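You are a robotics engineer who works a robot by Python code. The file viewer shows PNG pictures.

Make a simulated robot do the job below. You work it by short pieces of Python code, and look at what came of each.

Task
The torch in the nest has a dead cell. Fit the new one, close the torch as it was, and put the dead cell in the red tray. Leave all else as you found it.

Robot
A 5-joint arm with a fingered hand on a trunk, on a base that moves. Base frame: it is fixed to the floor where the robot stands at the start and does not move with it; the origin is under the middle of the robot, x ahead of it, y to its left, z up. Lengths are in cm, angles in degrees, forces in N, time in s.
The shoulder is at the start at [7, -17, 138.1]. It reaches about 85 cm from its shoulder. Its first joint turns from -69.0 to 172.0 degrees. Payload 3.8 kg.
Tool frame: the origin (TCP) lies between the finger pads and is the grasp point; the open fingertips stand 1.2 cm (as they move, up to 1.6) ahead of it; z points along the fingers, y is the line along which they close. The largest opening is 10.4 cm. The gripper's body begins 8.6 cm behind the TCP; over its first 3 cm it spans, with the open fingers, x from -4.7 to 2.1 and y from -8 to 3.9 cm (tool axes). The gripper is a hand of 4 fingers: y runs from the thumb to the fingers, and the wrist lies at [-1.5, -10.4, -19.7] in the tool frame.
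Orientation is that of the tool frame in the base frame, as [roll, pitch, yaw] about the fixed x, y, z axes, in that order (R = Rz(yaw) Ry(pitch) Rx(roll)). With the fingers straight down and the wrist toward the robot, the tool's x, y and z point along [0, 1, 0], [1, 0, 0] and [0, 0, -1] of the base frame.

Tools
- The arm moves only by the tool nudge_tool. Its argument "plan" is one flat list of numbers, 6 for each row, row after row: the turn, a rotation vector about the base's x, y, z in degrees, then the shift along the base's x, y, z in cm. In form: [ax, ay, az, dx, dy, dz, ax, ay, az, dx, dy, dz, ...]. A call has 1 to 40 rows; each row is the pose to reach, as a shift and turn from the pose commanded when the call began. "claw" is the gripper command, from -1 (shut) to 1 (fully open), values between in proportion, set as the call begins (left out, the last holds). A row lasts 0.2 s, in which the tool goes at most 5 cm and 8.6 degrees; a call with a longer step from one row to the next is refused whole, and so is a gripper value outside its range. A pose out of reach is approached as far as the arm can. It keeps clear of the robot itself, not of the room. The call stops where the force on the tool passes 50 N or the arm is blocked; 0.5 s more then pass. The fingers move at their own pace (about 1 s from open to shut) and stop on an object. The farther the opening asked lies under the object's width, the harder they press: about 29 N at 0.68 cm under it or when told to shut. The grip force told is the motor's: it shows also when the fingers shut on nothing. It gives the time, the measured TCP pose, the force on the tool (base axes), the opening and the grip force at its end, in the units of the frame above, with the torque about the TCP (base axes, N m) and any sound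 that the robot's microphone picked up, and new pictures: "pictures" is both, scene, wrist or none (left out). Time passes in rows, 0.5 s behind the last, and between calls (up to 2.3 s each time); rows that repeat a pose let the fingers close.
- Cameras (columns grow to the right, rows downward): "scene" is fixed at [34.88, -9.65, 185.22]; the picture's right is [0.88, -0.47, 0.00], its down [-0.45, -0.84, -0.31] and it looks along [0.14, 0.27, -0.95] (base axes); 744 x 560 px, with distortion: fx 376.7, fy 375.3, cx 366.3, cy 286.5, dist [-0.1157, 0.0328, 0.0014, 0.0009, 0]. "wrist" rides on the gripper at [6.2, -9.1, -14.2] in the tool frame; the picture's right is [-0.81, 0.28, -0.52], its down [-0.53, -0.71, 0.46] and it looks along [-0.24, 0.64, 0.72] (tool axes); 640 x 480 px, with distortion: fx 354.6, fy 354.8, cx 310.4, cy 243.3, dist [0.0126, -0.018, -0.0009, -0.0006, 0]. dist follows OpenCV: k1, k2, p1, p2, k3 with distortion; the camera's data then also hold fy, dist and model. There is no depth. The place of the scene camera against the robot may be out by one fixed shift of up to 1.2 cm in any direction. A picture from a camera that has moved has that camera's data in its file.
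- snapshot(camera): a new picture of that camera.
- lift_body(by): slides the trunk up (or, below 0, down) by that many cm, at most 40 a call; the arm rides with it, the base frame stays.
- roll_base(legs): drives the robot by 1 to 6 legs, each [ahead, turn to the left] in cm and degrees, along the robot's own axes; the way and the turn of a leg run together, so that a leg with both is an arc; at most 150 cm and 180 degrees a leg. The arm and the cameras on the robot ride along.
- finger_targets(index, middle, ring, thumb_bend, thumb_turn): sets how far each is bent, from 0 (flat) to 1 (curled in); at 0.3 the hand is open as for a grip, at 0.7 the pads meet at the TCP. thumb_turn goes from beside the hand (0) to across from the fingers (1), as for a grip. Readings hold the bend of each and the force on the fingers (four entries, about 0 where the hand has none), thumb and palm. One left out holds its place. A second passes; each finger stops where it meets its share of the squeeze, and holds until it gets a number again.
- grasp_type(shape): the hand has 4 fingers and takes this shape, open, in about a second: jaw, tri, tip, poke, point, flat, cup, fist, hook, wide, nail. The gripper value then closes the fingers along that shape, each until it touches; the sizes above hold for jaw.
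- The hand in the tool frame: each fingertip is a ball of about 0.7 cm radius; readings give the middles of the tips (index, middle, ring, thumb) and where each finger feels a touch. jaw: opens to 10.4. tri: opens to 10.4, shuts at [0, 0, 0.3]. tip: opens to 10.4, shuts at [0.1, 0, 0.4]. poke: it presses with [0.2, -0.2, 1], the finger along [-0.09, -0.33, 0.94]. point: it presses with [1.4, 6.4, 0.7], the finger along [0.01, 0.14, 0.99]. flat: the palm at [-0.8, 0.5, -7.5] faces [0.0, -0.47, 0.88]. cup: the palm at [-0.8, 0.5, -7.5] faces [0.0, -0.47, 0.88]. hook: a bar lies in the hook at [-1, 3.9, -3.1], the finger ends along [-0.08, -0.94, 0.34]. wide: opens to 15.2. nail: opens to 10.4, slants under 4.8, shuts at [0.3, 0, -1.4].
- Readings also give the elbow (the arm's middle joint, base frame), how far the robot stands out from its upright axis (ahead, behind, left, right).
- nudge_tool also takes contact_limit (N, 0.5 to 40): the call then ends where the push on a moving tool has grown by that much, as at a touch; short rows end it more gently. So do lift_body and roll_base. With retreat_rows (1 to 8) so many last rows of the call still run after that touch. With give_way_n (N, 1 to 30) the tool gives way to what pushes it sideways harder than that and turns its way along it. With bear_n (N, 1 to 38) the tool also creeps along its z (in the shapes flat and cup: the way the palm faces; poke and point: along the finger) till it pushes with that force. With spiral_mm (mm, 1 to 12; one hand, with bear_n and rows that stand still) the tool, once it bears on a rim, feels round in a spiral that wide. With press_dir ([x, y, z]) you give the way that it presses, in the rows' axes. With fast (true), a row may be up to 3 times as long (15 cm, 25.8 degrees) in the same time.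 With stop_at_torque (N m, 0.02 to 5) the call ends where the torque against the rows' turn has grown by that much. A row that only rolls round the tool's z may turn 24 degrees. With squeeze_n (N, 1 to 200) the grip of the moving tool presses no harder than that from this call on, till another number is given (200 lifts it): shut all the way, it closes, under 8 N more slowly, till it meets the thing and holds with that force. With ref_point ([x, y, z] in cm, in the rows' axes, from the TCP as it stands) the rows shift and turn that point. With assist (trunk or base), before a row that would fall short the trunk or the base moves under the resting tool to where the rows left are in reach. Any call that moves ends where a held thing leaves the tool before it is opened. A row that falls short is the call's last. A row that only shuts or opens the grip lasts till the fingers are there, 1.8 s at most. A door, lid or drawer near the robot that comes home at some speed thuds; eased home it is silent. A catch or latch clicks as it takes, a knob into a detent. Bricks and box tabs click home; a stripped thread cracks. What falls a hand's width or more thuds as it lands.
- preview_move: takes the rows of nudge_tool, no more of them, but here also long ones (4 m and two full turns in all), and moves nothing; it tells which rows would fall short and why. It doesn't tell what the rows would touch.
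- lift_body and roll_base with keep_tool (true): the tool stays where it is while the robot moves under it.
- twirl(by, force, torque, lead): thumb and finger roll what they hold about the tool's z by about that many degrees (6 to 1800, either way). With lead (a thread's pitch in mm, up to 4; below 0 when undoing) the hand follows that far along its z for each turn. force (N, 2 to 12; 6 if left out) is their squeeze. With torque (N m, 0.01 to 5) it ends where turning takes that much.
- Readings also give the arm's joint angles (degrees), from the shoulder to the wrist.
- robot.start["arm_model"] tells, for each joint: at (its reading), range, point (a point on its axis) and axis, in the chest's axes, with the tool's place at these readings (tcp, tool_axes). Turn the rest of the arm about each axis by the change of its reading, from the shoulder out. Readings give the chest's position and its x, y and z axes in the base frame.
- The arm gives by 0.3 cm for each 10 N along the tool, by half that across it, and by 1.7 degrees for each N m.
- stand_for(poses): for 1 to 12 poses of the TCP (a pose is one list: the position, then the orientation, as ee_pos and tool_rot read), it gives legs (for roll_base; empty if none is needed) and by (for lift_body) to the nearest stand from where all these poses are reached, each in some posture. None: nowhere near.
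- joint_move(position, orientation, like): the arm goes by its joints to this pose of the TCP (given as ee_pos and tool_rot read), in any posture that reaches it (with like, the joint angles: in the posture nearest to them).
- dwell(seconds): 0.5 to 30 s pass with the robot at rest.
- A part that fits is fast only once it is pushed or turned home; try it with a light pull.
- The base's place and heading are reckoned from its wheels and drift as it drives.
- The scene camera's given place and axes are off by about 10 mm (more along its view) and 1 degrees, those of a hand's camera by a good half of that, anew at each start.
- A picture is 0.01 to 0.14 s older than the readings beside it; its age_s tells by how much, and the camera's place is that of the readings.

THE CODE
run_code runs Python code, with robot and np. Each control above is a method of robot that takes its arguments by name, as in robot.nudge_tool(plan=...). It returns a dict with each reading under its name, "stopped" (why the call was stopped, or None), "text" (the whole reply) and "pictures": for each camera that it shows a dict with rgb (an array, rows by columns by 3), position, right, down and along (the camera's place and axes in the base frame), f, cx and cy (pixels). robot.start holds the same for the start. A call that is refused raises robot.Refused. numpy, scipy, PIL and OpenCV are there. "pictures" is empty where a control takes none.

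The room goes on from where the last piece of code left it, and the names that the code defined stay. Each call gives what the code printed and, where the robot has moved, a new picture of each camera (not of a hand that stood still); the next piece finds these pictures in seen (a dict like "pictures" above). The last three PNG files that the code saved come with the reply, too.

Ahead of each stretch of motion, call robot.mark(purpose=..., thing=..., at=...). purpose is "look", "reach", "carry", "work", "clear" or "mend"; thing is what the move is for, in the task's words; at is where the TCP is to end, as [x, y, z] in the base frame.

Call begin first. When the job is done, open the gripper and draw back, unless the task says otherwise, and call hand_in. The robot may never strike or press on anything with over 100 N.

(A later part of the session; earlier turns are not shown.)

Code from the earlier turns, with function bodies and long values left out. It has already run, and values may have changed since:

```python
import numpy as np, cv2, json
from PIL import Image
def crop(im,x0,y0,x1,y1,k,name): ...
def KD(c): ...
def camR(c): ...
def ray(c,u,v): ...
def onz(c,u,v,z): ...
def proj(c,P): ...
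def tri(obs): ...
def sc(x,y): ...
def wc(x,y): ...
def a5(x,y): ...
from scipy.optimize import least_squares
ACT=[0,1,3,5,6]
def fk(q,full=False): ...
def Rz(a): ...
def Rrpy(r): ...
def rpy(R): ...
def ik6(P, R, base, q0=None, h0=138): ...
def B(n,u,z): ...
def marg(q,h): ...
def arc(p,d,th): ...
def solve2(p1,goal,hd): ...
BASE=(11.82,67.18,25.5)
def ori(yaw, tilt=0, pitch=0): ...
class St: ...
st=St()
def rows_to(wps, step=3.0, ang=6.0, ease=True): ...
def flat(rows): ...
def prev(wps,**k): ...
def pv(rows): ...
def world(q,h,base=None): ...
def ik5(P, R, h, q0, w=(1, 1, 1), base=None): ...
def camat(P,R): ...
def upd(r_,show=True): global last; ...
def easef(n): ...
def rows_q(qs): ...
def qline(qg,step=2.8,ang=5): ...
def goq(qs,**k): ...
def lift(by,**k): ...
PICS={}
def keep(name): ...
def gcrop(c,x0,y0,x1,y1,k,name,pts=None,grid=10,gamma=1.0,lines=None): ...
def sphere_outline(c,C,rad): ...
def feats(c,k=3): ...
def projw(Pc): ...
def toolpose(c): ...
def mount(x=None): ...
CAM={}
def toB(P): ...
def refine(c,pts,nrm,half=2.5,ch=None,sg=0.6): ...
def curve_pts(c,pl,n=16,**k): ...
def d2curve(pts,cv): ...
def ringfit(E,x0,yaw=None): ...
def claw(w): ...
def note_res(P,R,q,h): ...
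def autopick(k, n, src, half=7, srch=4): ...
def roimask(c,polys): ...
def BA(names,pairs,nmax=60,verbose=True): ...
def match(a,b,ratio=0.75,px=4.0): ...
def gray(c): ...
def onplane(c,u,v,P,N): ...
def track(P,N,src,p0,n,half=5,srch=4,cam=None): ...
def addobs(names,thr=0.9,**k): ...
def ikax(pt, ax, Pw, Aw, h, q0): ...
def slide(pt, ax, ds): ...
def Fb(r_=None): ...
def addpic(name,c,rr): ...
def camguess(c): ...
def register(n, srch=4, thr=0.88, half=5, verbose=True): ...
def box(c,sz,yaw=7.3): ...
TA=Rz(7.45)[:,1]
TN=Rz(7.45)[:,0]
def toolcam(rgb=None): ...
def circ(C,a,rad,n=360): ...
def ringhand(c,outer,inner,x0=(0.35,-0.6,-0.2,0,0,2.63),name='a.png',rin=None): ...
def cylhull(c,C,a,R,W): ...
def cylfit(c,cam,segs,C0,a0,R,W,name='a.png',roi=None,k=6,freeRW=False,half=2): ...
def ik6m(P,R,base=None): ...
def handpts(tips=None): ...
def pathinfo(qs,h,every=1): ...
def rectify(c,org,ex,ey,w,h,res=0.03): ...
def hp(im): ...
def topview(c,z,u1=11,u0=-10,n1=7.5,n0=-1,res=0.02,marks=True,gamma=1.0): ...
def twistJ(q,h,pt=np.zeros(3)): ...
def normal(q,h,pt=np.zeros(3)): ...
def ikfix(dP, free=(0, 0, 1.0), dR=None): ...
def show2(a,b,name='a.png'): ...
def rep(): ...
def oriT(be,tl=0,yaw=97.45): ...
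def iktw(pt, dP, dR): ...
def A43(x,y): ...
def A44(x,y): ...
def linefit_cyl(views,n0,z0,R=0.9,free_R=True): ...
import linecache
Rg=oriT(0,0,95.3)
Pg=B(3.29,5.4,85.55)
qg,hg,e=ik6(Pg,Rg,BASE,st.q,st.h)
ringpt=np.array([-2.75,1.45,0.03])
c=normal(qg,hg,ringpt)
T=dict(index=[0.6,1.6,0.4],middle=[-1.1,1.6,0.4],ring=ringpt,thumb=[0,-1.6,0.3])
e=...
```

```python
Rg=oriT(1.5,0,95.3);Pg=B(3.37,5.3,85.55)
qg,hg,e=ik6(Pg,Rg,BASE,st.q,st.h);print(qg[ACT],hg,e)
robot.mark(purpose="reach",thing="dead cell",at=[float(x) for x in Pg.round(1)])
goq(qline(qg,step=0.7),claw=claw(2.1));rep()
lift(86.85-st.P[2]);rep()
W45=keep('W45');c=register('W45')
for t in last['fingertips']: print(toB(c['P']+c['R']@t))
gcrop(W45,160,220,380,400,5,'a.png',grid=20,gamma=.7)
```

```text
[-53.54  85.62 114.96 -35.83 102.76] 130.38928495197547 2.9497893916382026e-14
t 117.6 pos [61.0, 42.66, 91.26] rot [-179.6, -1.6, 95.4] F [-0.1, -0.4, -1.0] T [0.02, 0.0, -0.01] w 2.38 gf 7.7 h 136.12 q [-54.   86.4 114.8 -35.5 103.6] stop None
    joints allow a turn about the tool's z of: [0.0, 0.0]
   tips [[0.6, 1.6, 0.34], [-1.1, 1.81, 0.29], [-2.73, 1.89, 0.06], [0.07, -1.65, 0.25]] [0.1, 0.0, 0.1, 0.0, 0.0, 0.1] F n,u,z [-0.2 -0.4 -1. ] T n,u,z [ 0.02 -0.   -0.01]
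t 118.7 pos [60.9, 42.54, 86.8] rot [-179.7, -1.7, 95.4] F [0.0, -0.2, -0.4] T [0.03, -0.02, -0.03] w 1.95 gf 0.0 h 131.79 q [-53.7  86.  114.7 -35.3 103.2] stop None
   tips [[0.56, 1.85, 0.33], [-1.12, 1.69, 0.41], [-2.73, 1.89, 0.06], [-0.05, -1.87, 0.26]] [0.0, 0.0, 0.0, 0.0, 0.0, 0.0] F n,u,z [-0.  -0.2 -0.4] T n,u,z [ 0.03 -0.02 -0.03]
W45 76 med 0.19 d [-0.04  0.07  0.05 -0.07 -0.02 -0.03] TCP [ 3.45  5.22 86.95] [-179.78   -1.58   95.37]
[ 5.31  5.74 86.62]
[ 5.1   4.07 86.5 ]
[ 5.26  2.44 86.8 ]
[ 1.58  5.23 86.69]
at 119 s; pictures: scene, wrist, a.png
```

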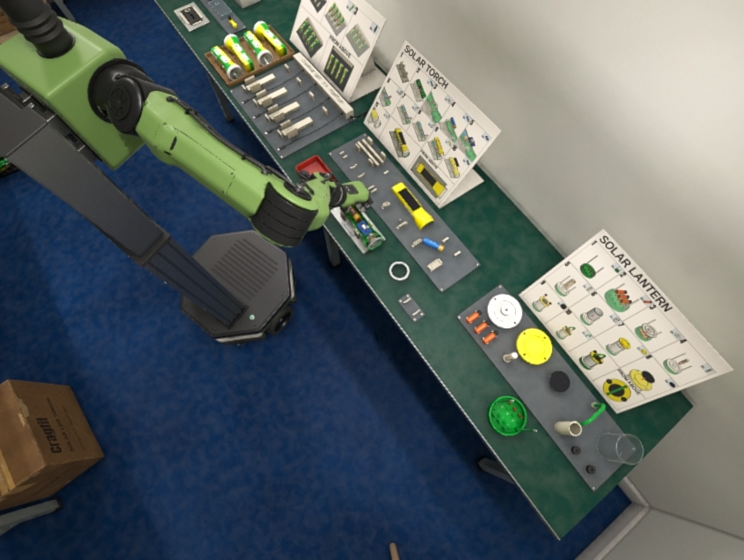

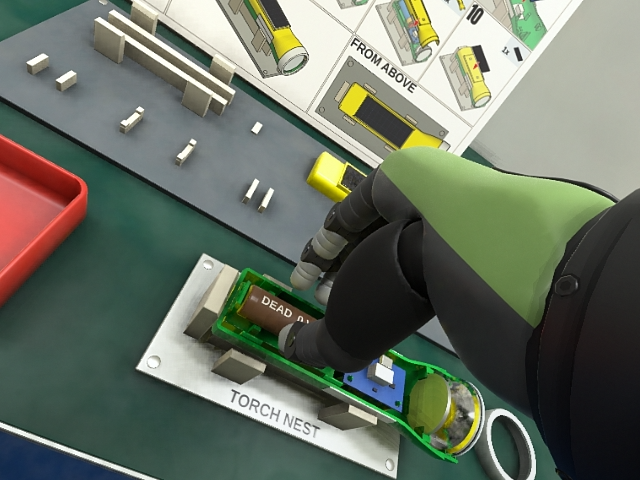

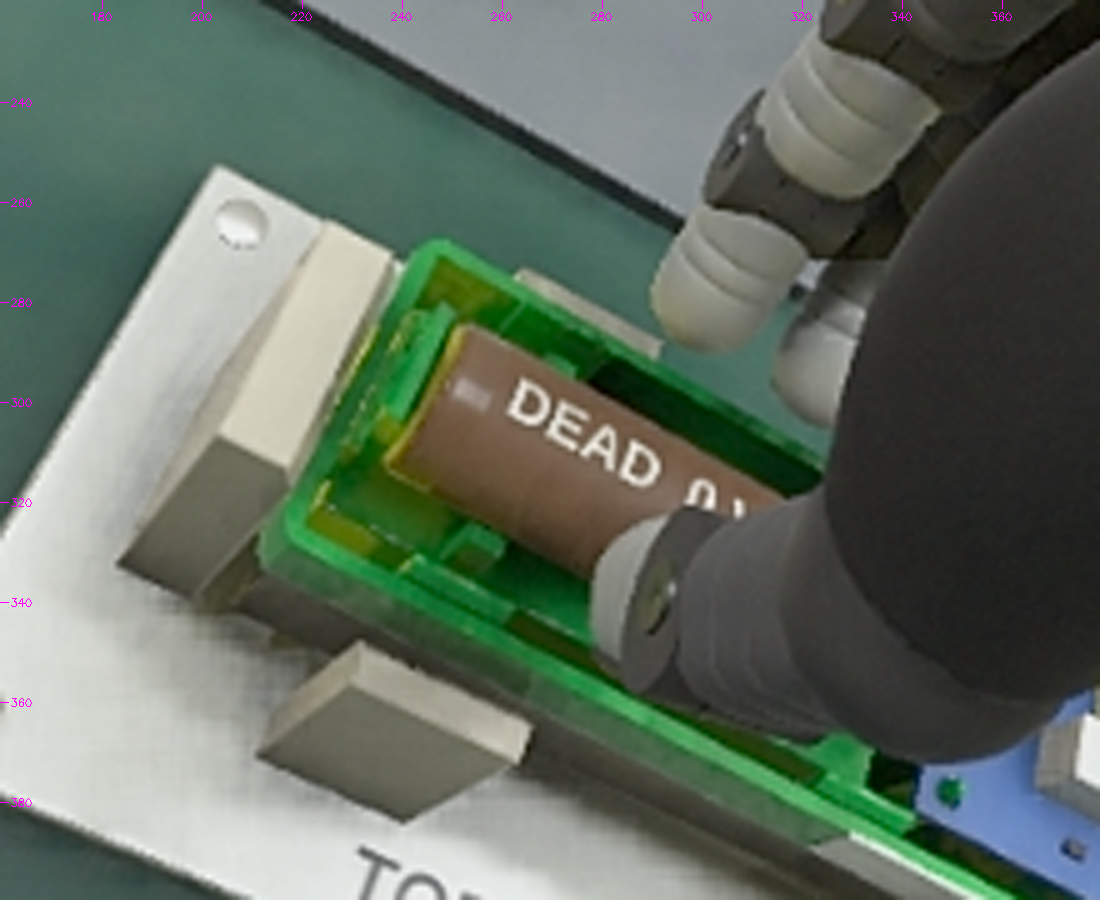

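```python
q1,dz=ikfix(-TN*0.14+TA*0.1);print(dz)
goq([q1,q1],claw=claw(1.75));rep()
lift(-1.7,contact_limit=3);rep()
W46=keep('W46');c=register('W46')
for t in last['fingertips']: print(toB(c['P']+c['R']@t))
gcrop(W46,160,220,380,400,5,'a.png',grid=20,gamma=.7)
```

```text
-0.022772937336705056
t 119.6 pos [60.85, 42.7, 86.89] rot [-179.9, -1.5, 95.3] F [0.4, 0.1, -0.2] T [0.0, -0.02, 0.02] w 1.65 gf 0.1 h 131.79 q [-53.8  85.9 115.1 -35.8 103.1] stop None
    joints allow a turn about the tool's z of: [0.0, 0.0]
   tips [[0.6, 1.48, 0.34], [-1.08, 1.55, 0.41], [-2.74, 1.65, 0.14], [0.05, -1.53, 0.35]] [0.0, 0.1, 0.0, 0.1, 0.0, 0.1] F n,u,z [ 0.4  0.  -0.2] T n,u,z [-0.   -0.02  0.02]
t 121.0 pos [60.82, 42.59, 85.92] rot [-179.9, -1.5, 95.3] F [0.2, 0.5, 0.9] T [0.0, 0.0, 0.01] w 1.7 gf 0.1 h 130.91 q [-53.7  85.9 115.  -35.8 103.2] stop the force on the tool changed by as much as was asked; the commanded pose is now the measured one
    stopped: the force on the tool changed by as much as was asked; the commanded pose is now the measured one
   tips [[0.57, 1.56, 0.37], [-1.07, 1.63, 0.39], [-2.74, 1.65, 0.14], [-0.05, -1.75, 0.37]] [0.1, 0.0, 0.0, 0.0, 0.0, 0.1] F n,u,z [0.3 0.5 0.9] T n,u,z [0.   0.   0.01]
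W46 76 med 0.16 d [ 0.01  0.03  0.07 -0.04  0.05  0.02] TCP [ 3.36  5.29 86.05] [-179.8    -1.5    95.31]
[ 4.94  5.83 85.69]
[ 4.96  4.19 85.62]
[ 4.93  2.51 85.83]
[ 1.61  5.31 85.68]
at 122 s; pictures: scene, wrist, a.png
```

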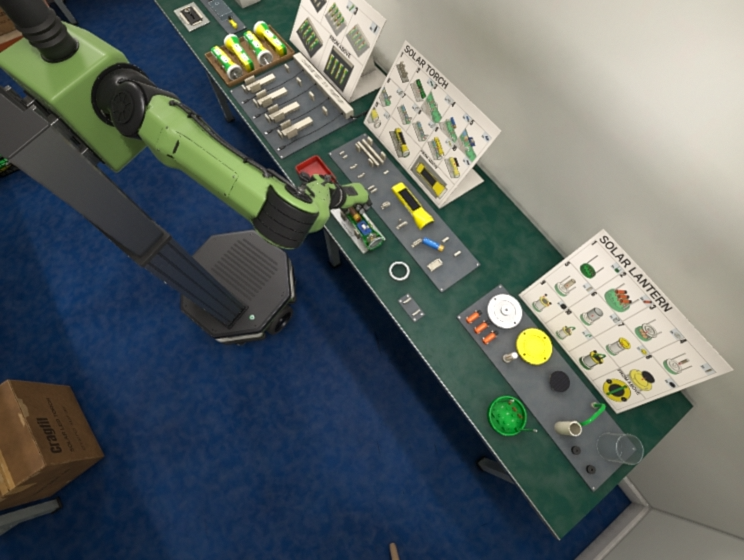

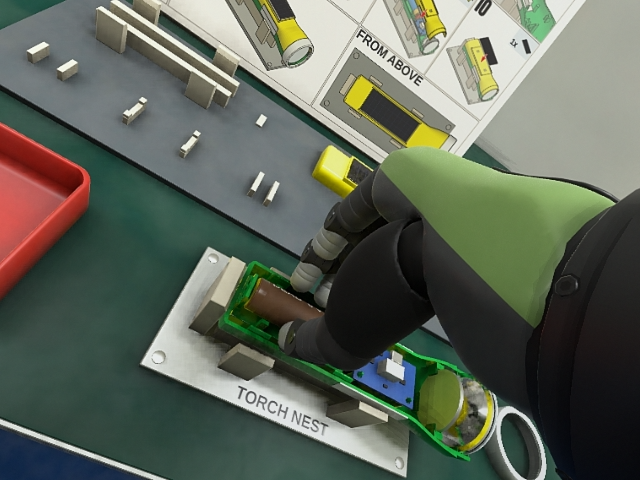

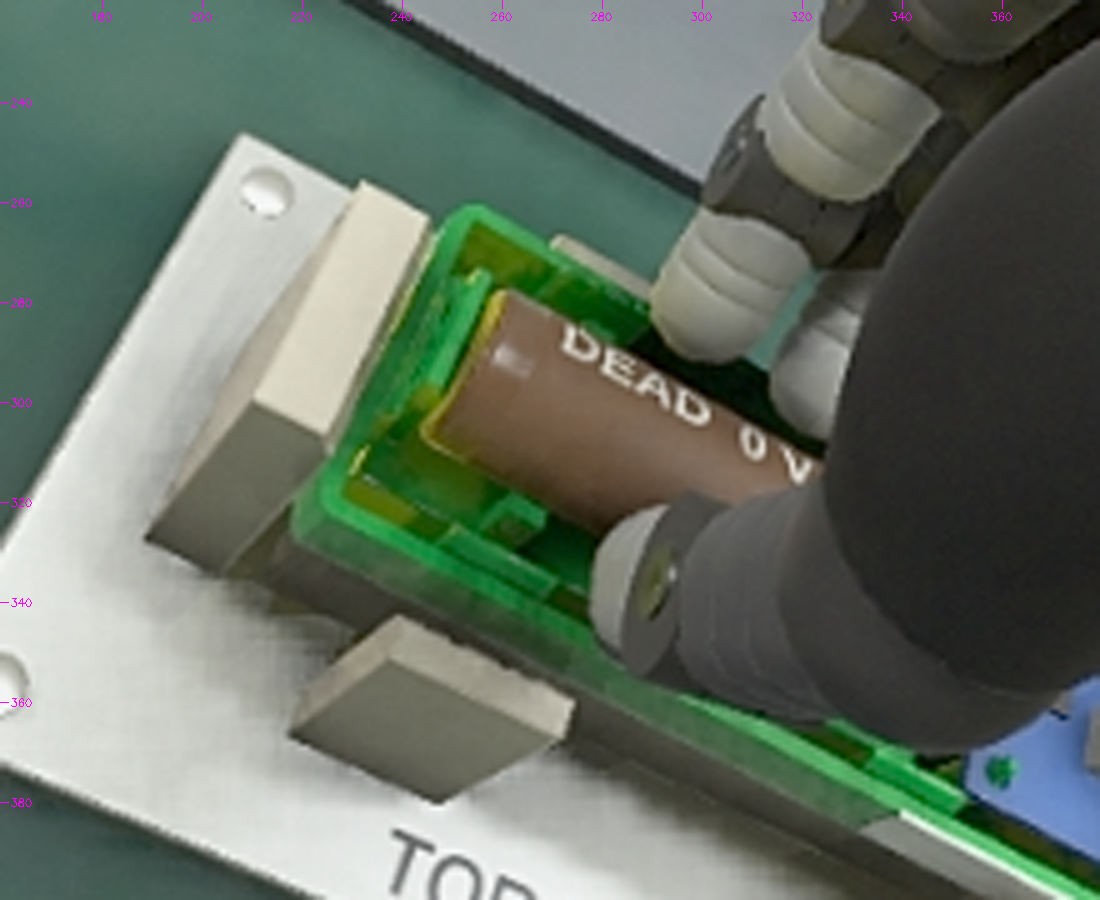

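```python
Image.fromarray(np.vstack([topview(CAM[k],84.5,u1=11,u0=-10,n1=7,n0=-0.5,res=0.0167,gamma=0.7) for k in('W45','W46')])).save('a.png')
print(last['text'])
```

```text
t: 121.0
ee_pos: [60.82, 42.59, 85.92]
tool_rot: [-179.9, -1.5, 95.3]
wrist_force: [0.2, 0.5, 0.9]
torque: [0.0, 0.0, 0.01]
grip_width: 1.7
grip_force: 0.1
shape: jaw
bend: [0.63, 0.63, 0.63, 0.63, 1.0]
finger forces: [0.1, 0.0, 0.0, 0.0, 0.0, 0.1]
fingertips: [[0.57, 1.56, 0.37], [-1.07, 1.63, 0.39], [-2.74, 1.65, 0.14], [-0.05, -1.75, 0.37]]
joint angles: [-53.7, 85.9, 0.0, 115.0, 0.0, -35.8, 103.2]
elbow: [39.53, 24.23, 127.15]
trunk travel left (down, up): [-76.2, 17.8]
robot x, y, heading: [11.77, 67.13, 25.6]
stands out: [38.8, 27.2, 30.9, 57.5]
chest position: [11.81, 67.12, 130.91]
chest axes: [[0.9025, 0.4307, -0.0004], [-0.4307, 0.9025, 0.0006], [0.0006, -0.0004, 1.0]]
stopped: the force on the tool changed by as much as was asked; the commanded pose is now the measured one
at 122 s; pictures: a.png
```

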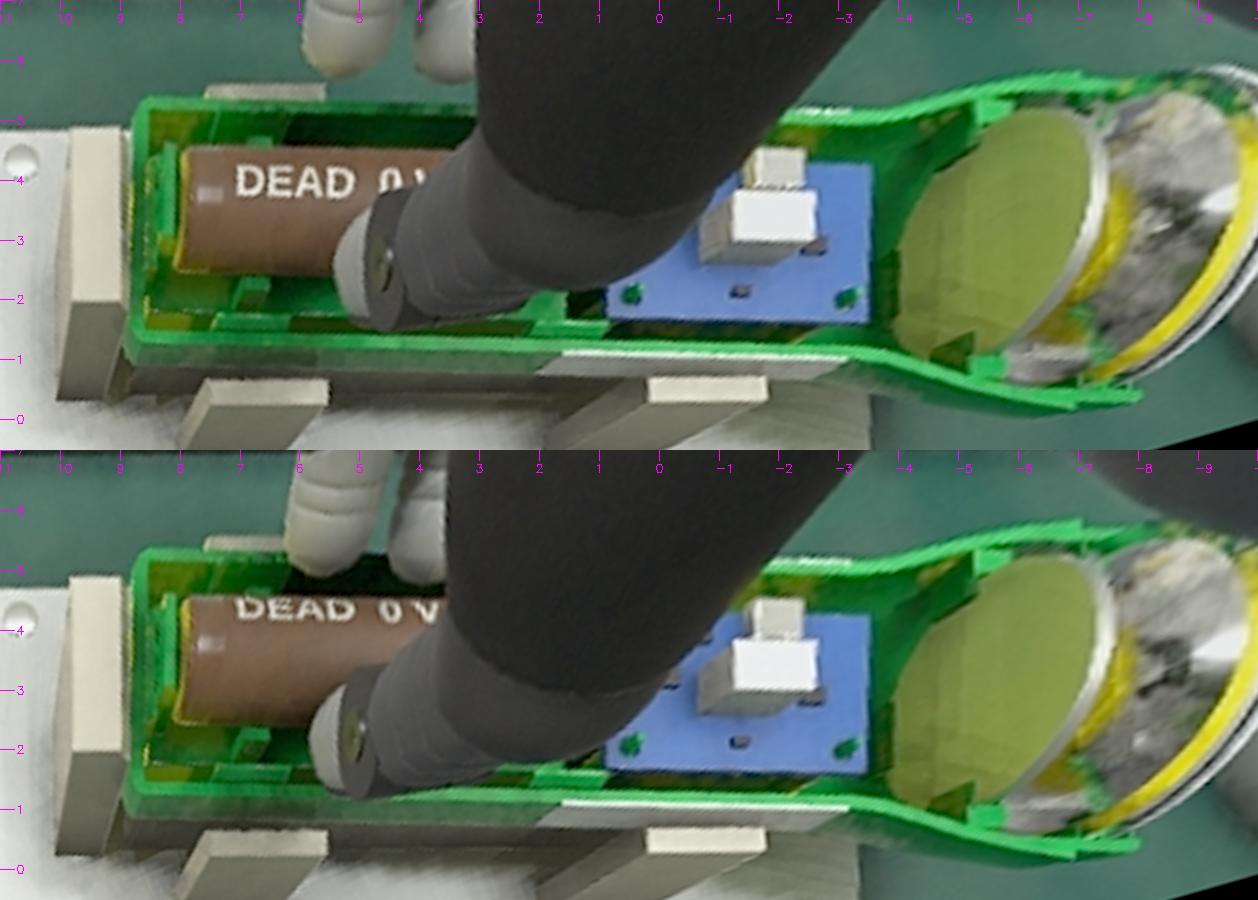

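```python
lift(-0.42);rep()
upd(robot.nudge_tool(plan=[0]*6,claw=-1,squeeze_n=12));rep()
W47=keep('W47');c=register('W47')
for t in last['fingertips']: print(toB(c['P']+c['R']@t))
robot.mark(purpose="carry",thing="dead cell to the red tray",at=[float(x) for x in B(2.3,23.5,82.3).round(1)])
lift(0.9);rep()
W48=keep('W48');c=register('W48')
Image.fromarray(np.hstack([gcrop(W47,190,230,400,420,3,None,grid=20,gamma=.7),gcrop(W48,190,230,400,420,3,None,grid=20,gamma=.7)])).save('a.png')
```

```text
t 125.5 pos [60.83, 42.65, 85.78] rot [-179.9, -1.6, 95.4] F [0.4, -0.4, 4.6] T [0.02, -0.05, -0.02] w 1.78 gf 0.0 h 130.54 q [-53.6  85.9 114.9 -35.6 103.1] stop None
    touch: [[0.87, 1.57, 0.86], -, [-3.07, 1.47, 0.83], [0.26, -1.61, 0.91]]
   tips [[0.57, 1.56, 0.37], [-1.07, 1.63, 0.39], [-2.82, 1.6, -0.03], [-0.05, -1.75, 0.37]] [3.2, 0.0, 1.4, 0.1, 1.6, 0.1] F n,u,z [ 0.3 -0.4  4.6] T n,u,z [ 0.01 -0.05 -0.02]
t 126.2 pos [60.88, 42.66, 85.75] rot [180.0, -1.7, 95.4] F [1.3, -0.8, 2.6] T [0.0, -0.07, 0.05] w 1.69 gf 12.0 h 130.54 q [-53.6  85.7 114.8 -35.5 102.9] stop None
    mean force: [0.83, -1.08, 3.9] | touch: [[0.82, 1.52, 0.96], [-1.14, 0.59, 0.55], [-2.68, 0.89, 0.75], [-0.01, -1.09, 0.36]] | joints allow a turn about the tool's z of: [0.0, 0.0]
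   tips [[0.57, 1.56, 0.37], [-1.13, 1.22, 0.46], [-2.64, 1.19, 0.09], [-0.08, -1.54, 0.36]] [4.8, 1.0, 1.3, 0.1, 4.3, 0.1] F n,u,z [ 0.7 -1.2  3.9] T n,u,z [-0.01 -0.07  0.05]
W47 77 med 0.18 d [-0.04  0.01  0.   -0.07  0.02 -0.03] TCP [ 3.43  5.25 85.71] [-179.94   -1.6    95.37]
[ 5.01  5.79 85.36]
[ 4.62  4.1  85.22]
[ 4.55  2.58 85.55]
[ 1.89  5.23 85.35]
t 127.1 pos [60.79, 42.6, 86.51] rot [-179.8, -1.6, 95.4] F [-0.3, -0.5, 0.5] T [-0.02, 0.01, 0.0] w 1.09 gf 5.0 h 131.23 q [-53.7  85.8 115.  -35.7 102.9] stop None
    touch: [-, [-1.49, 0.62, 1.11], -, -]
   tips [[0.56, 1.09, 0.24], [-1.11, 0.91, 0.31], [-2.79, 0.91, -0.03], [0.05, -0.75, 0.1]] [0.0, 0.6, 0.1, 0.0, 0.1, 0.0] F n,u,z [-0.4 -0.5  0.5] T n,u,z [-0.02  0.01  0.  ]
W48 75 med 0.17 d [-0.04  0.06  0.04 -0.08 -0.01 -0.05] TCP [ 3.3   5.3  86.55] [-179.8    -1.54   95.32]
at 127 s; pictures: scene, wrist, a.png
```

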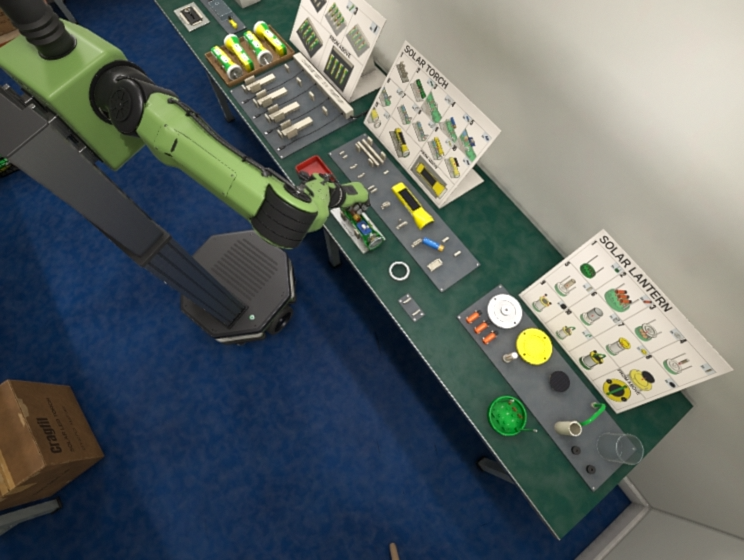

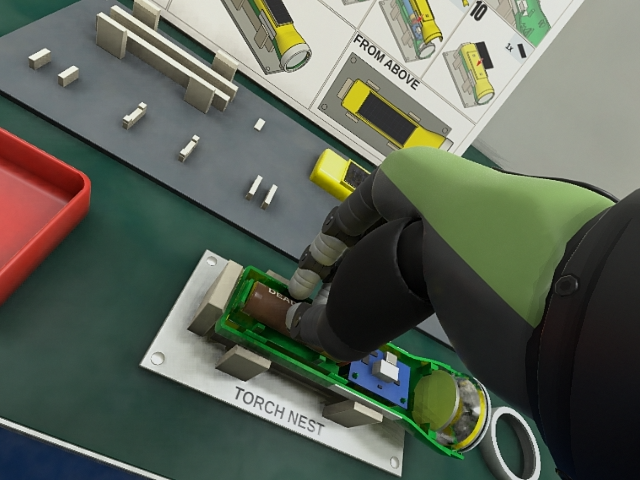

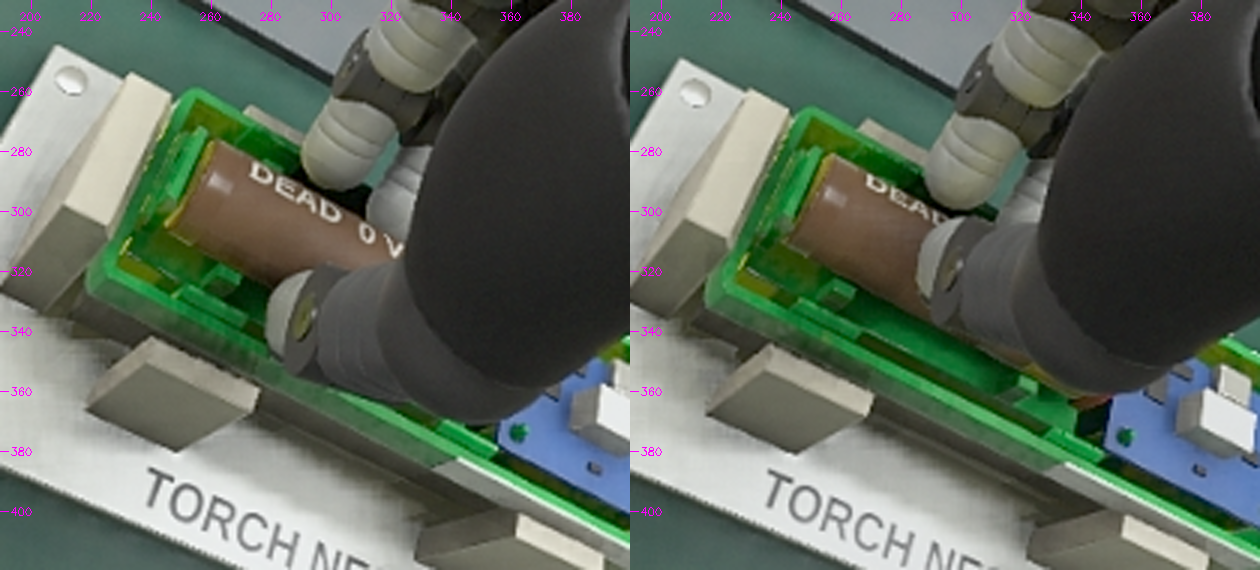

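```python
robot.mark(purpose="mend",thing="dead cell, gripped anew at its middle",at=[float(x) for x in B(3.3,4.5,84.6).round(1)])
lift(1.3)
upd(robot.grasp_type(shape='nail'));rep()
q1,dz=ikfix(-TA*0.75);print(dz)
goq(qline(q1,step=0.2)+[q1]*2,claw=claw(2.6),squeeze_n=20);rep()
W49=keep('W49');c=register('W49')
for t in last['fingertips']: print(toB(c['P']+c['R']@t))
gcrop(W49,200,200,420,400,5,'a.png',grid=20,gamma=.7)
```

```text
t 128.1 pos [60.95, 42.6, 87.29] rot [-179.8, -1.6, 95.4] F [-0.6, 0.1, -0.1] T [0.0, 0.0, 0.0] w 0.0 gf 0.1 h 132.24 q [-53.8  86.  114.9 -35.6 103.2] stop the held thing left the tool; the commanded pose is now the measured one
    stopped: the held thing left the tool; the commanded pose is now the measured one
t 129.0 pos [60.9, 42.62, 87.32] rot [-179.8, -1.6, 95.4] F [0.0, -0.2, 0.0] T [0.0, 0.01, -0.01] w 9.78 gf 0.1 h 132.25 q [-53.8  86.  114.9 -35.6 103.1] stop None
   tips [[0.1, 5.58, 0.35], [-0.88, -0.63, -4.34], [-2.39, -0.82, -5.35], [-0.06, -5.63, 0.29]] [0.1, 0.0, 0.0, 0.0, 0.0, 0.0] F n,u,z [-0.  -0.2  0. ] T n,u,z [ 0.    0.01 -0.01]
-0.48899306808954957
t 130.9 pos [60.94, 41.92, 86.83] rot [-179.8, -1.6, 95.4] F [-0.5, 0.1, -0.1] T [0.0, -0.03, 0.01] w 2.61 gf 0.1 h 132.25 q [-53.5  84.8 113.6 -34.3 101.9] stop None
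    mean force: [0.12, 0.11, 0.1] | joints allow a turn about the tool's z of: [0.0, 0.0]
   tips [[0.19, 1.82, -1.34], [-0.9, -0.44, -4.74], [-2.49, -0.69, -5.63], [0.21, -2.16, -1.52]] [0.0, 0.0, 0.0, 0.1, 0.0, 0.0] F n,u,z [0.1 0.1 0.1] T n,u,z [-0.   -0.03  0.01]
W49 79 med 0.20 d [-0.09  0.07  0.08 -0.06  0.03 -0.06] TCP [ 3.34  4.61 86.95] [-179.78   -1.54   95.32]
[ 5.17  4.71 88.28]
[ 2.89  3.59 91.66]
[ 2.6   1.99 92.51]
[ 1.19  4.84 88.48]
at 131 s; pictures: scene, wrist, a.png
```

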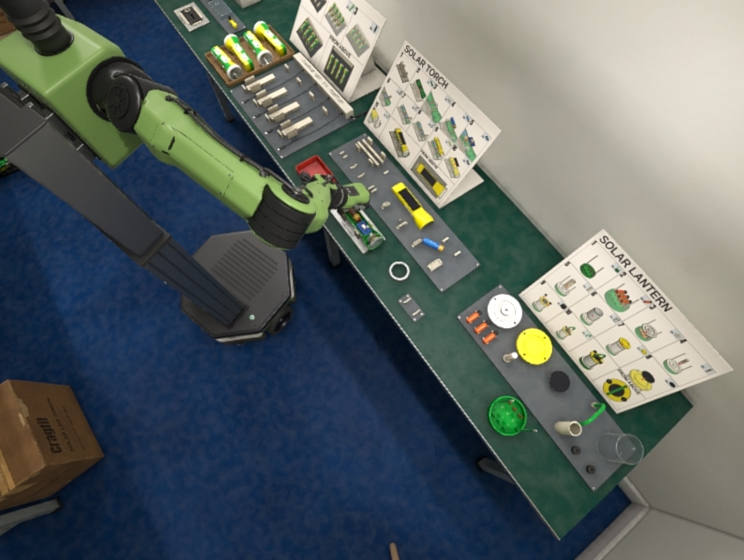

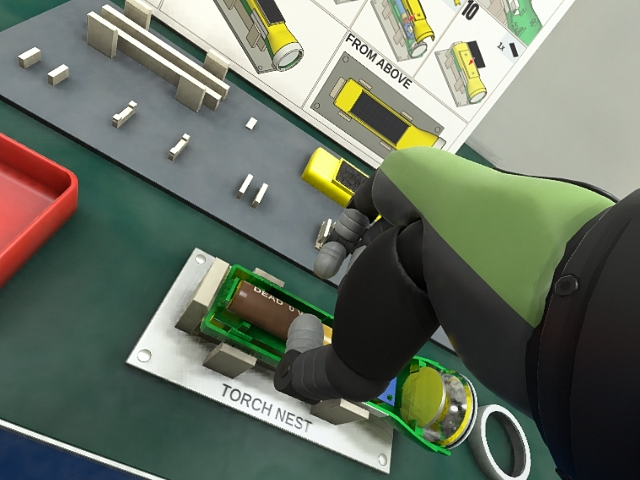

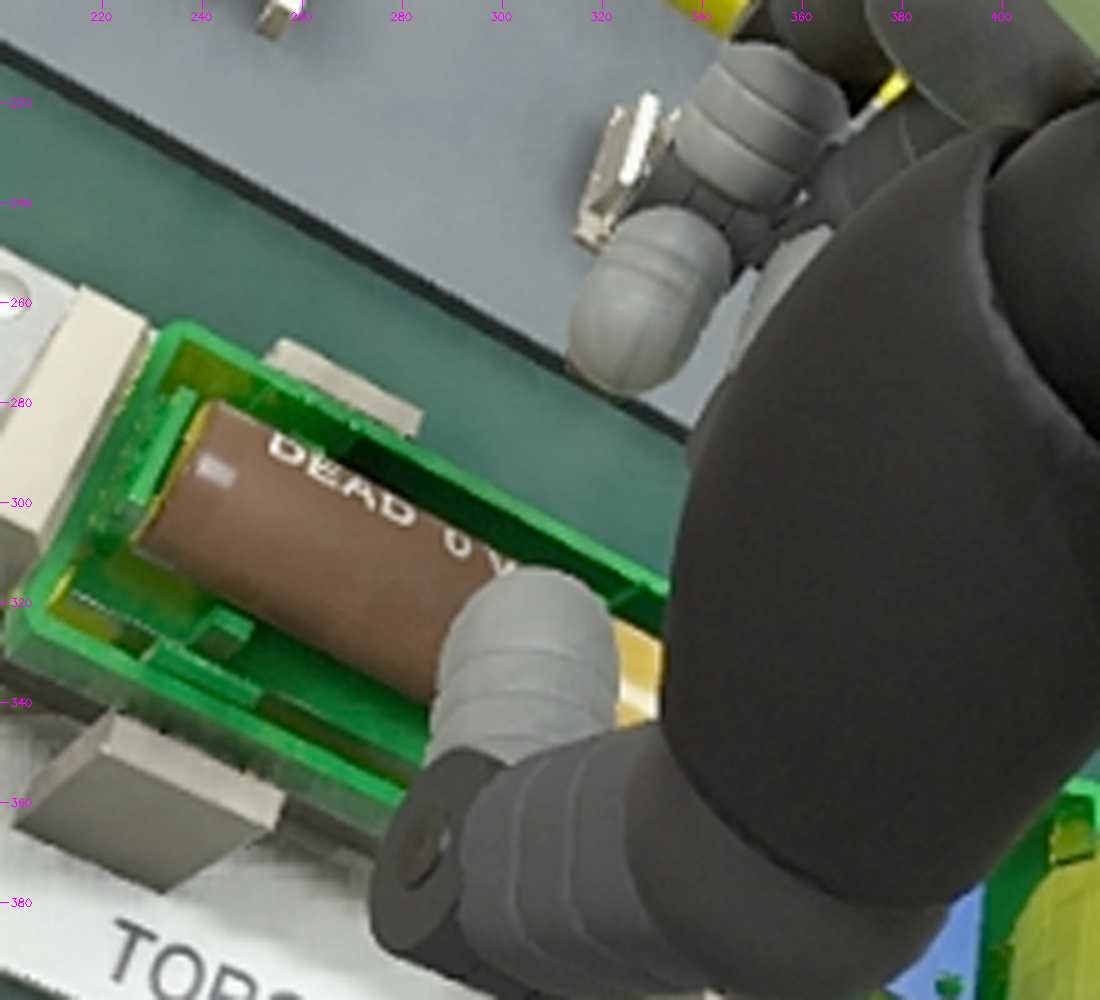

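```python
def cell_lines(cam,A,Bb,R=0.9):
    a=(Bb-A)/np.linalg.norm(Bb-A)
    return [cylhull(cam,(A+Bb)/2,a,R,np.linalg.norm(Bb-A))]
A0=B(3.37,8.0,84.8);B0=B(3.18,1.5,84.8)
ims=[]
for k in('W45','W46','W48','W49'):
    c=CAM[k];p=proj(c,[B(3.3,6,84.8)])[0].astype(int)
    ims.append(gcrop(PICS[k],p[0]-55,p[1]-45,p[0]+55,p[1]+45,6,None,grid=0,gamma=.7,lines=cell_lines(c,A0,B0)))
Image.fromarray(np.vstack([np.hstack(ims[:2]),np.hstack(ims[2:])])).save('a.png')
```

```text
at 131 s; pictures: a.png
```

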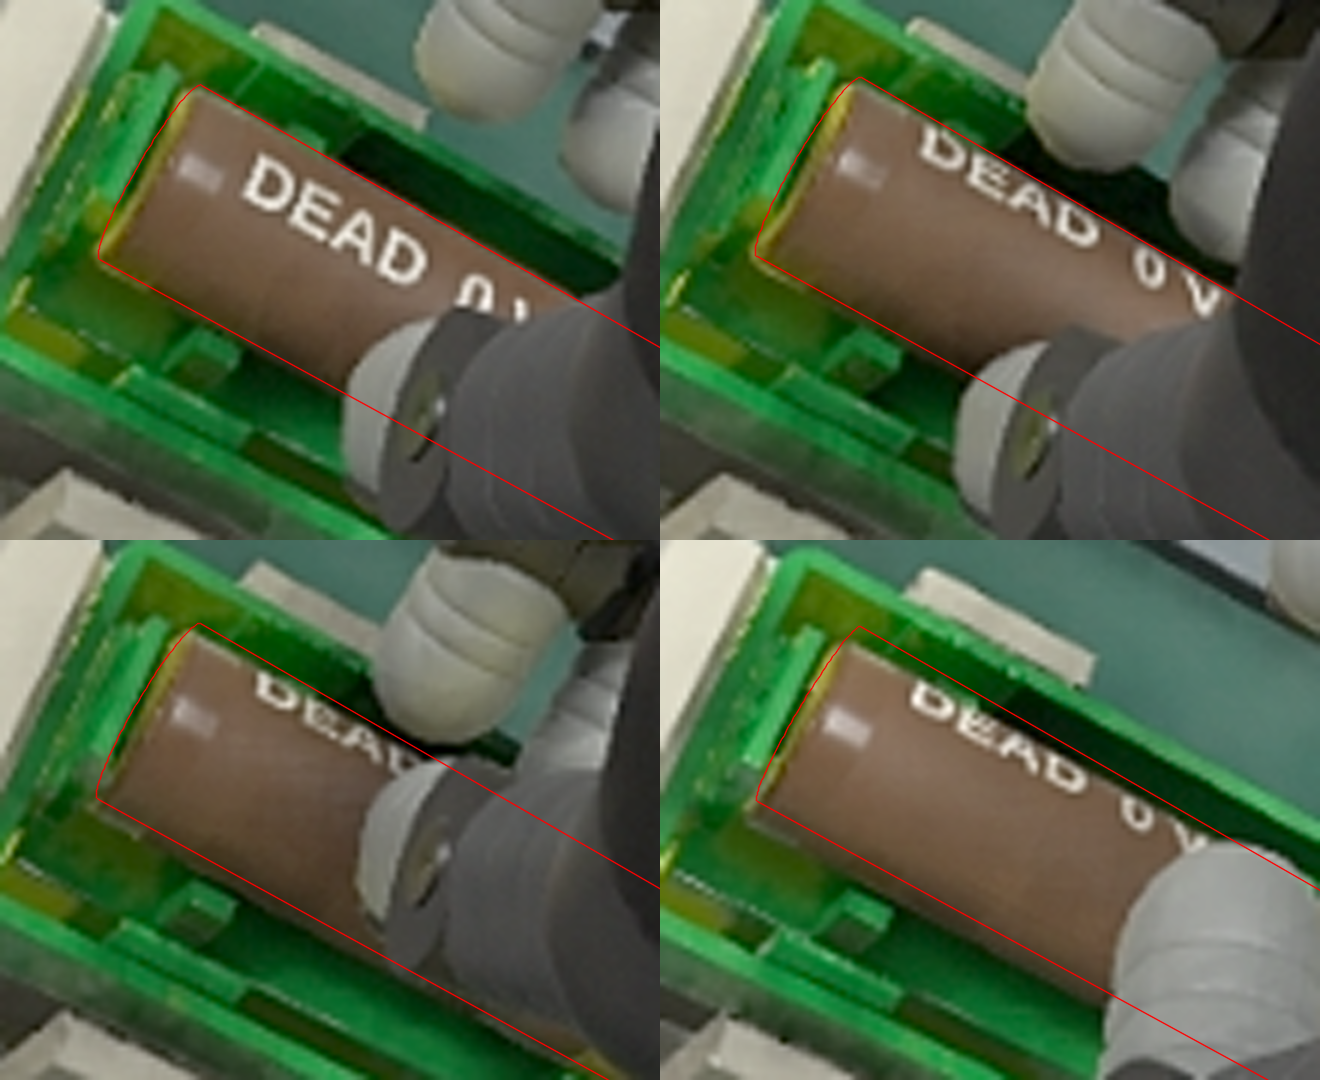

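```python
def A49(x,y): return (200+(x+.5)/5-.5,200+(y+.5)/5-.5)
def fit_n(nm,pls,z=84.8,R=0.9,n0=3.2):
    e=np.vstack([curve_pts(PICS[nm],pl,n=14,half=2) for pl in pls]);d=np.array([ray(CAM[nm],*p)[1] for p in e])
    def res(x):
        A=B(x[0],8,z);Bb=B(x[1],1.5,z);a=(Bb-A)/np.linalg.norm(Bb-A)
        m=np.cross(d,a);m/=np.linalg.norm(m,axis=1)[:,None]
        return abs(m@(CAM[nm]['position']-A))-R
    o=least_squares(res,[n0,n0],loss='soft_l1',f_scale=0.02);return o.x,np.sqrt(np.mean(o.fun**2)),e
x,rms,e=fit_n('W49',[[A49(222,405),A49(262,425)],[A49(425,512),A49(490,548)],[A49(620,620),A49(655,640)],[A49(160,560),A49(420,698)]]);print(x,rms)
Image.fromarray(np.vstack([topview(CAM[k],84.5,u1=11,u0=-10,n1=7,n0=-0.5,res=0.0167,gamma=0.7) for k in('W45','W49')])).save('a.png')
```

```text
[3.17 3.11] 0.028399272933574405
at 131 s; pictures: a.png
```

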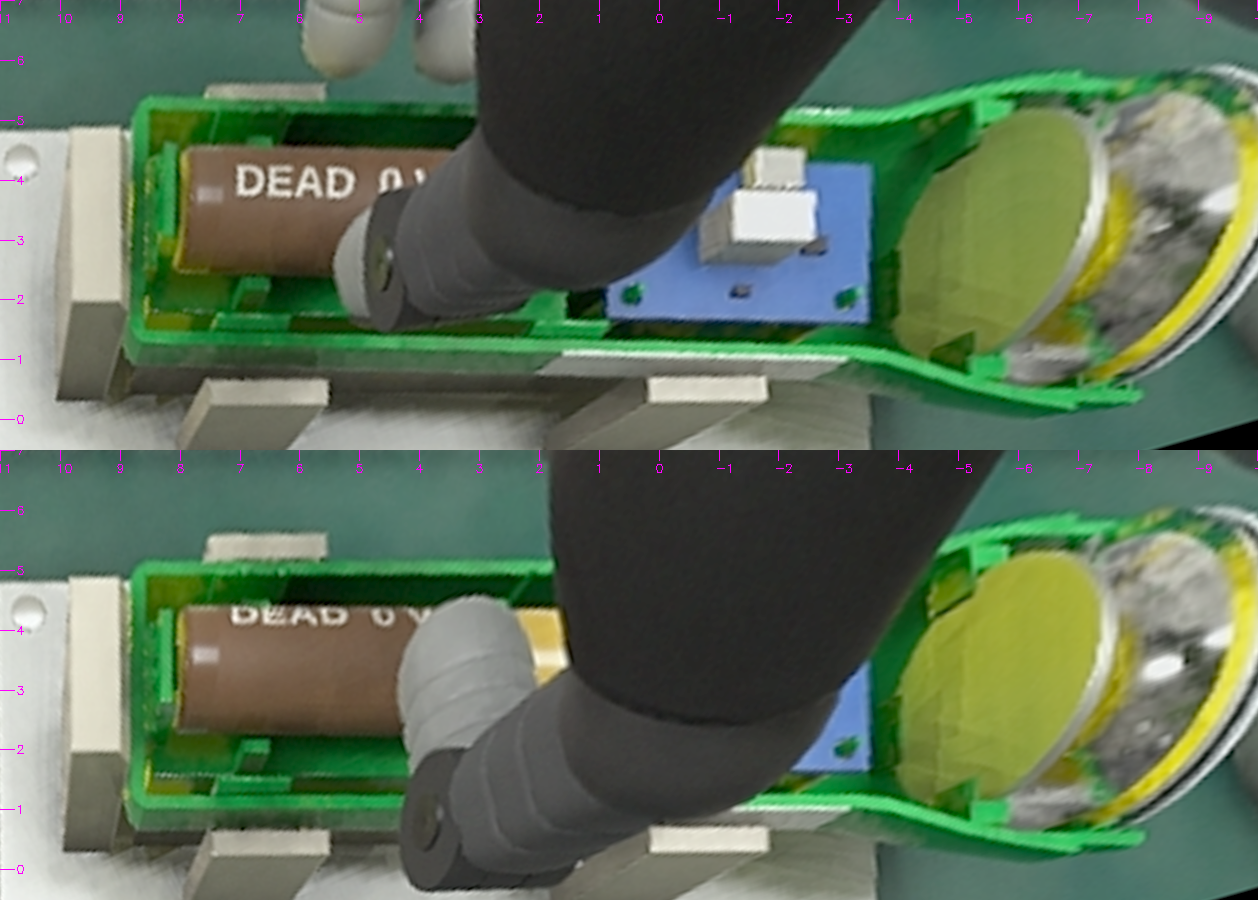

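```python
lift(-3.5,contact_limit=3);rep()
W50=keep('W50');c=register('W50')
for t in last['fingertips']: print(toB(c['P']+c['R']@t))
gcrop(W50,200,200,420,400,5,'a.png',grid=20,gamma=.7)
```

```text
t 133.5 pos [60.97, 42.09, 83.86] rot [-179.9, -1.7, 95.4] F [0.1, 0.5, 3.1] T [-0.01, -0.03, -0.04] w 2.59 gf 0.1 h 129.07 q [-53.5  84.8 113.5 -34.2 102. ] stop the force on the tool changed by as much as was asked; the commanded pose is now the measured one
    touch: [[0.58, 1.56, -0.69], -, -, [-0.19, -2.32, -0.69]] | stopped: the force on the tool changed by as much as was asked; the commanded pose is now the measured one
   tips [[0.18, 2.03, -1.45], [-0.9, -0.44, -4.74], [-2.52, -0.68, -5.5], [0.27, -2.15, -1.52]] [3.0, 0.0, 0.1, 0.0, 0.5, 0.1] F n,u,z [0.2 0.5 3.1] T n,u,z [-0.01 -0.03 -0.04]
W50 73 med 0.17 d [-0.05  0.02  0.02 -0.07  0.03 -0.08] TCP [ 3.39  4.63 83.86] [-179.81   -1.58   95.33]
[ 5.43  4.71 85.31]
[ 2.94  3.62 88.57]
[ 2.65  1.98 89.29]
[ 1.25  4.92 85.39]
at 134 s; pictures: scene, wrist, a.png
```

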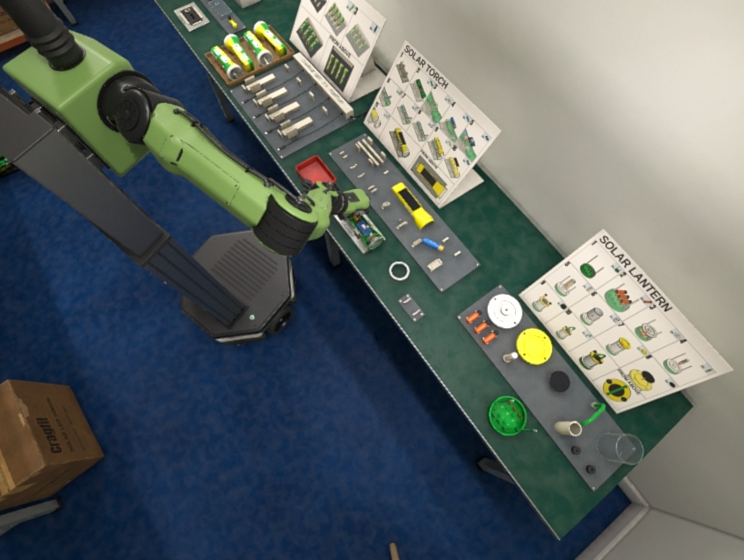

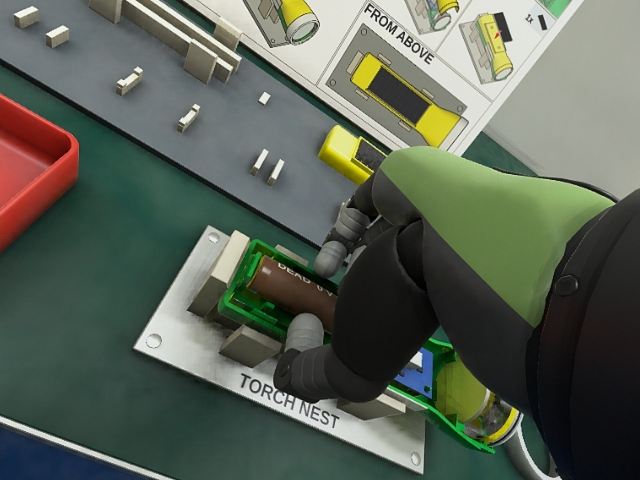

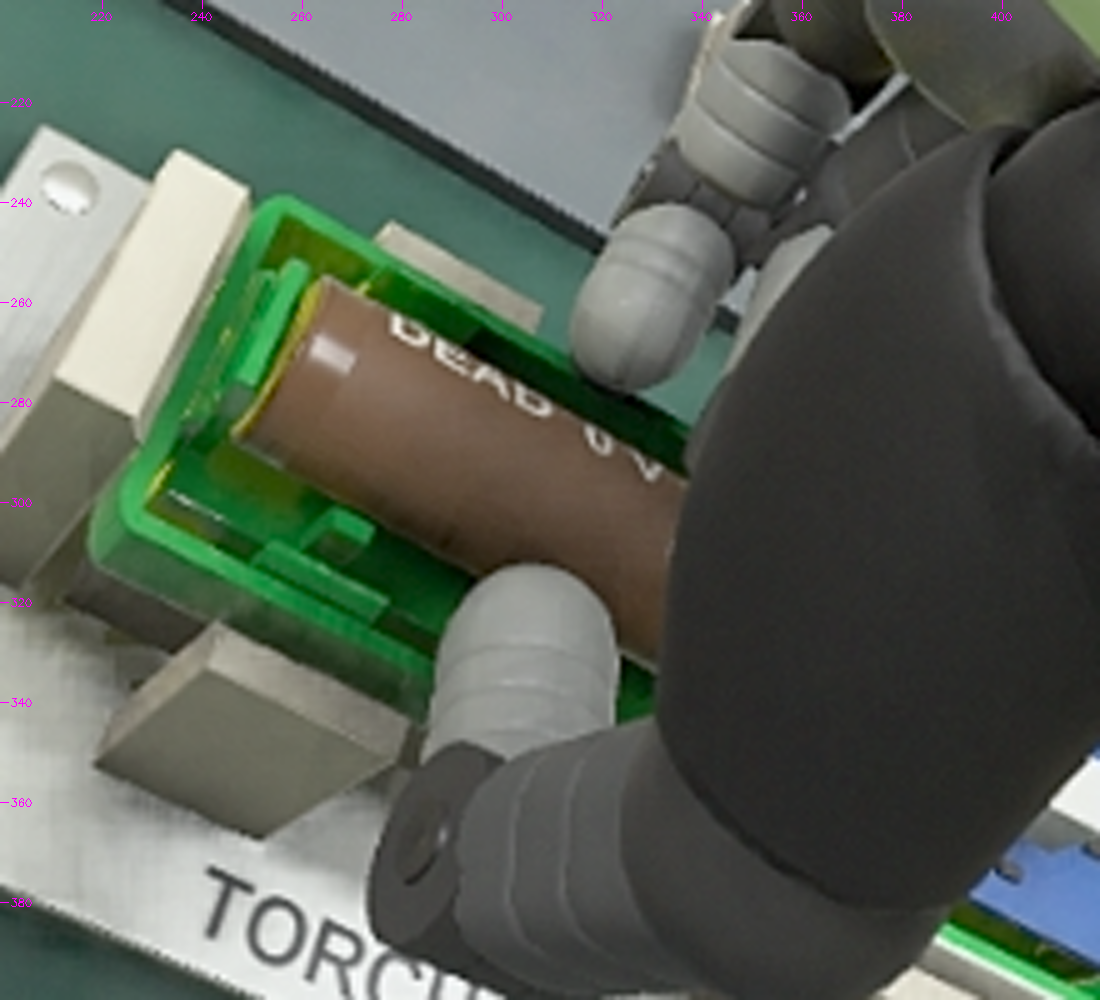

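```python
upd(robot.nudge_tool(plan=[0]*12,claw=-1,squeeze_n=10,bear_n=3));rep()
W51=keep('W51');c=register('W51')
for t in last['fingertips']: print(toB(c['P']+c['R']@t))
gcrop(W51,200,200,420,400,5,'a.png',grid=20,gamma=.7)
```

```text
t 134.4 pos [61.01, 42.08, 83.88] rot [-179.9, -1.6, 95.2] F [1.7, -0.3, 2.3] T [0.0, -0.01, 0.01] w 1.44 gf 3.4 h 129.06 q [-53.5  84.9 113.6 -34.4 102.1] stop None
    mean force: [0.34, 0.01, 2.9] | touch: [[0.35, 0.94, -0.97], -, -, -] | joints allow a turn about the tool's z of: [0.0, 0.0]
   tips [[0.4, 0.99, -1.32], [-0.9, -0.44, -4.74], [-2.52, -0.68, -5.5], [0.25, -1.93, -1.5]] [4.2, 0.1, 0.0, 0.0, 0.1, 0.0] F n,u,z [ 0.3 -0.   2.9] T n,u,z [-0.   -0.01  0.01]
W51 74 med 0.18 d [-0.05  0.02  0.03 -0.05  0.01 -0.02] TCP [ 3.43  4.62 83.89] [-179.85   -1.53   95.26]
[ 4.43  4.95 85.22]
[ 2.97  3.61 88.6 ]
[ 2.68  1.97 89.32]
[ 1.51  4.89 85.4 ]
at 134 s; pictures: scene, wrist, a.png
```

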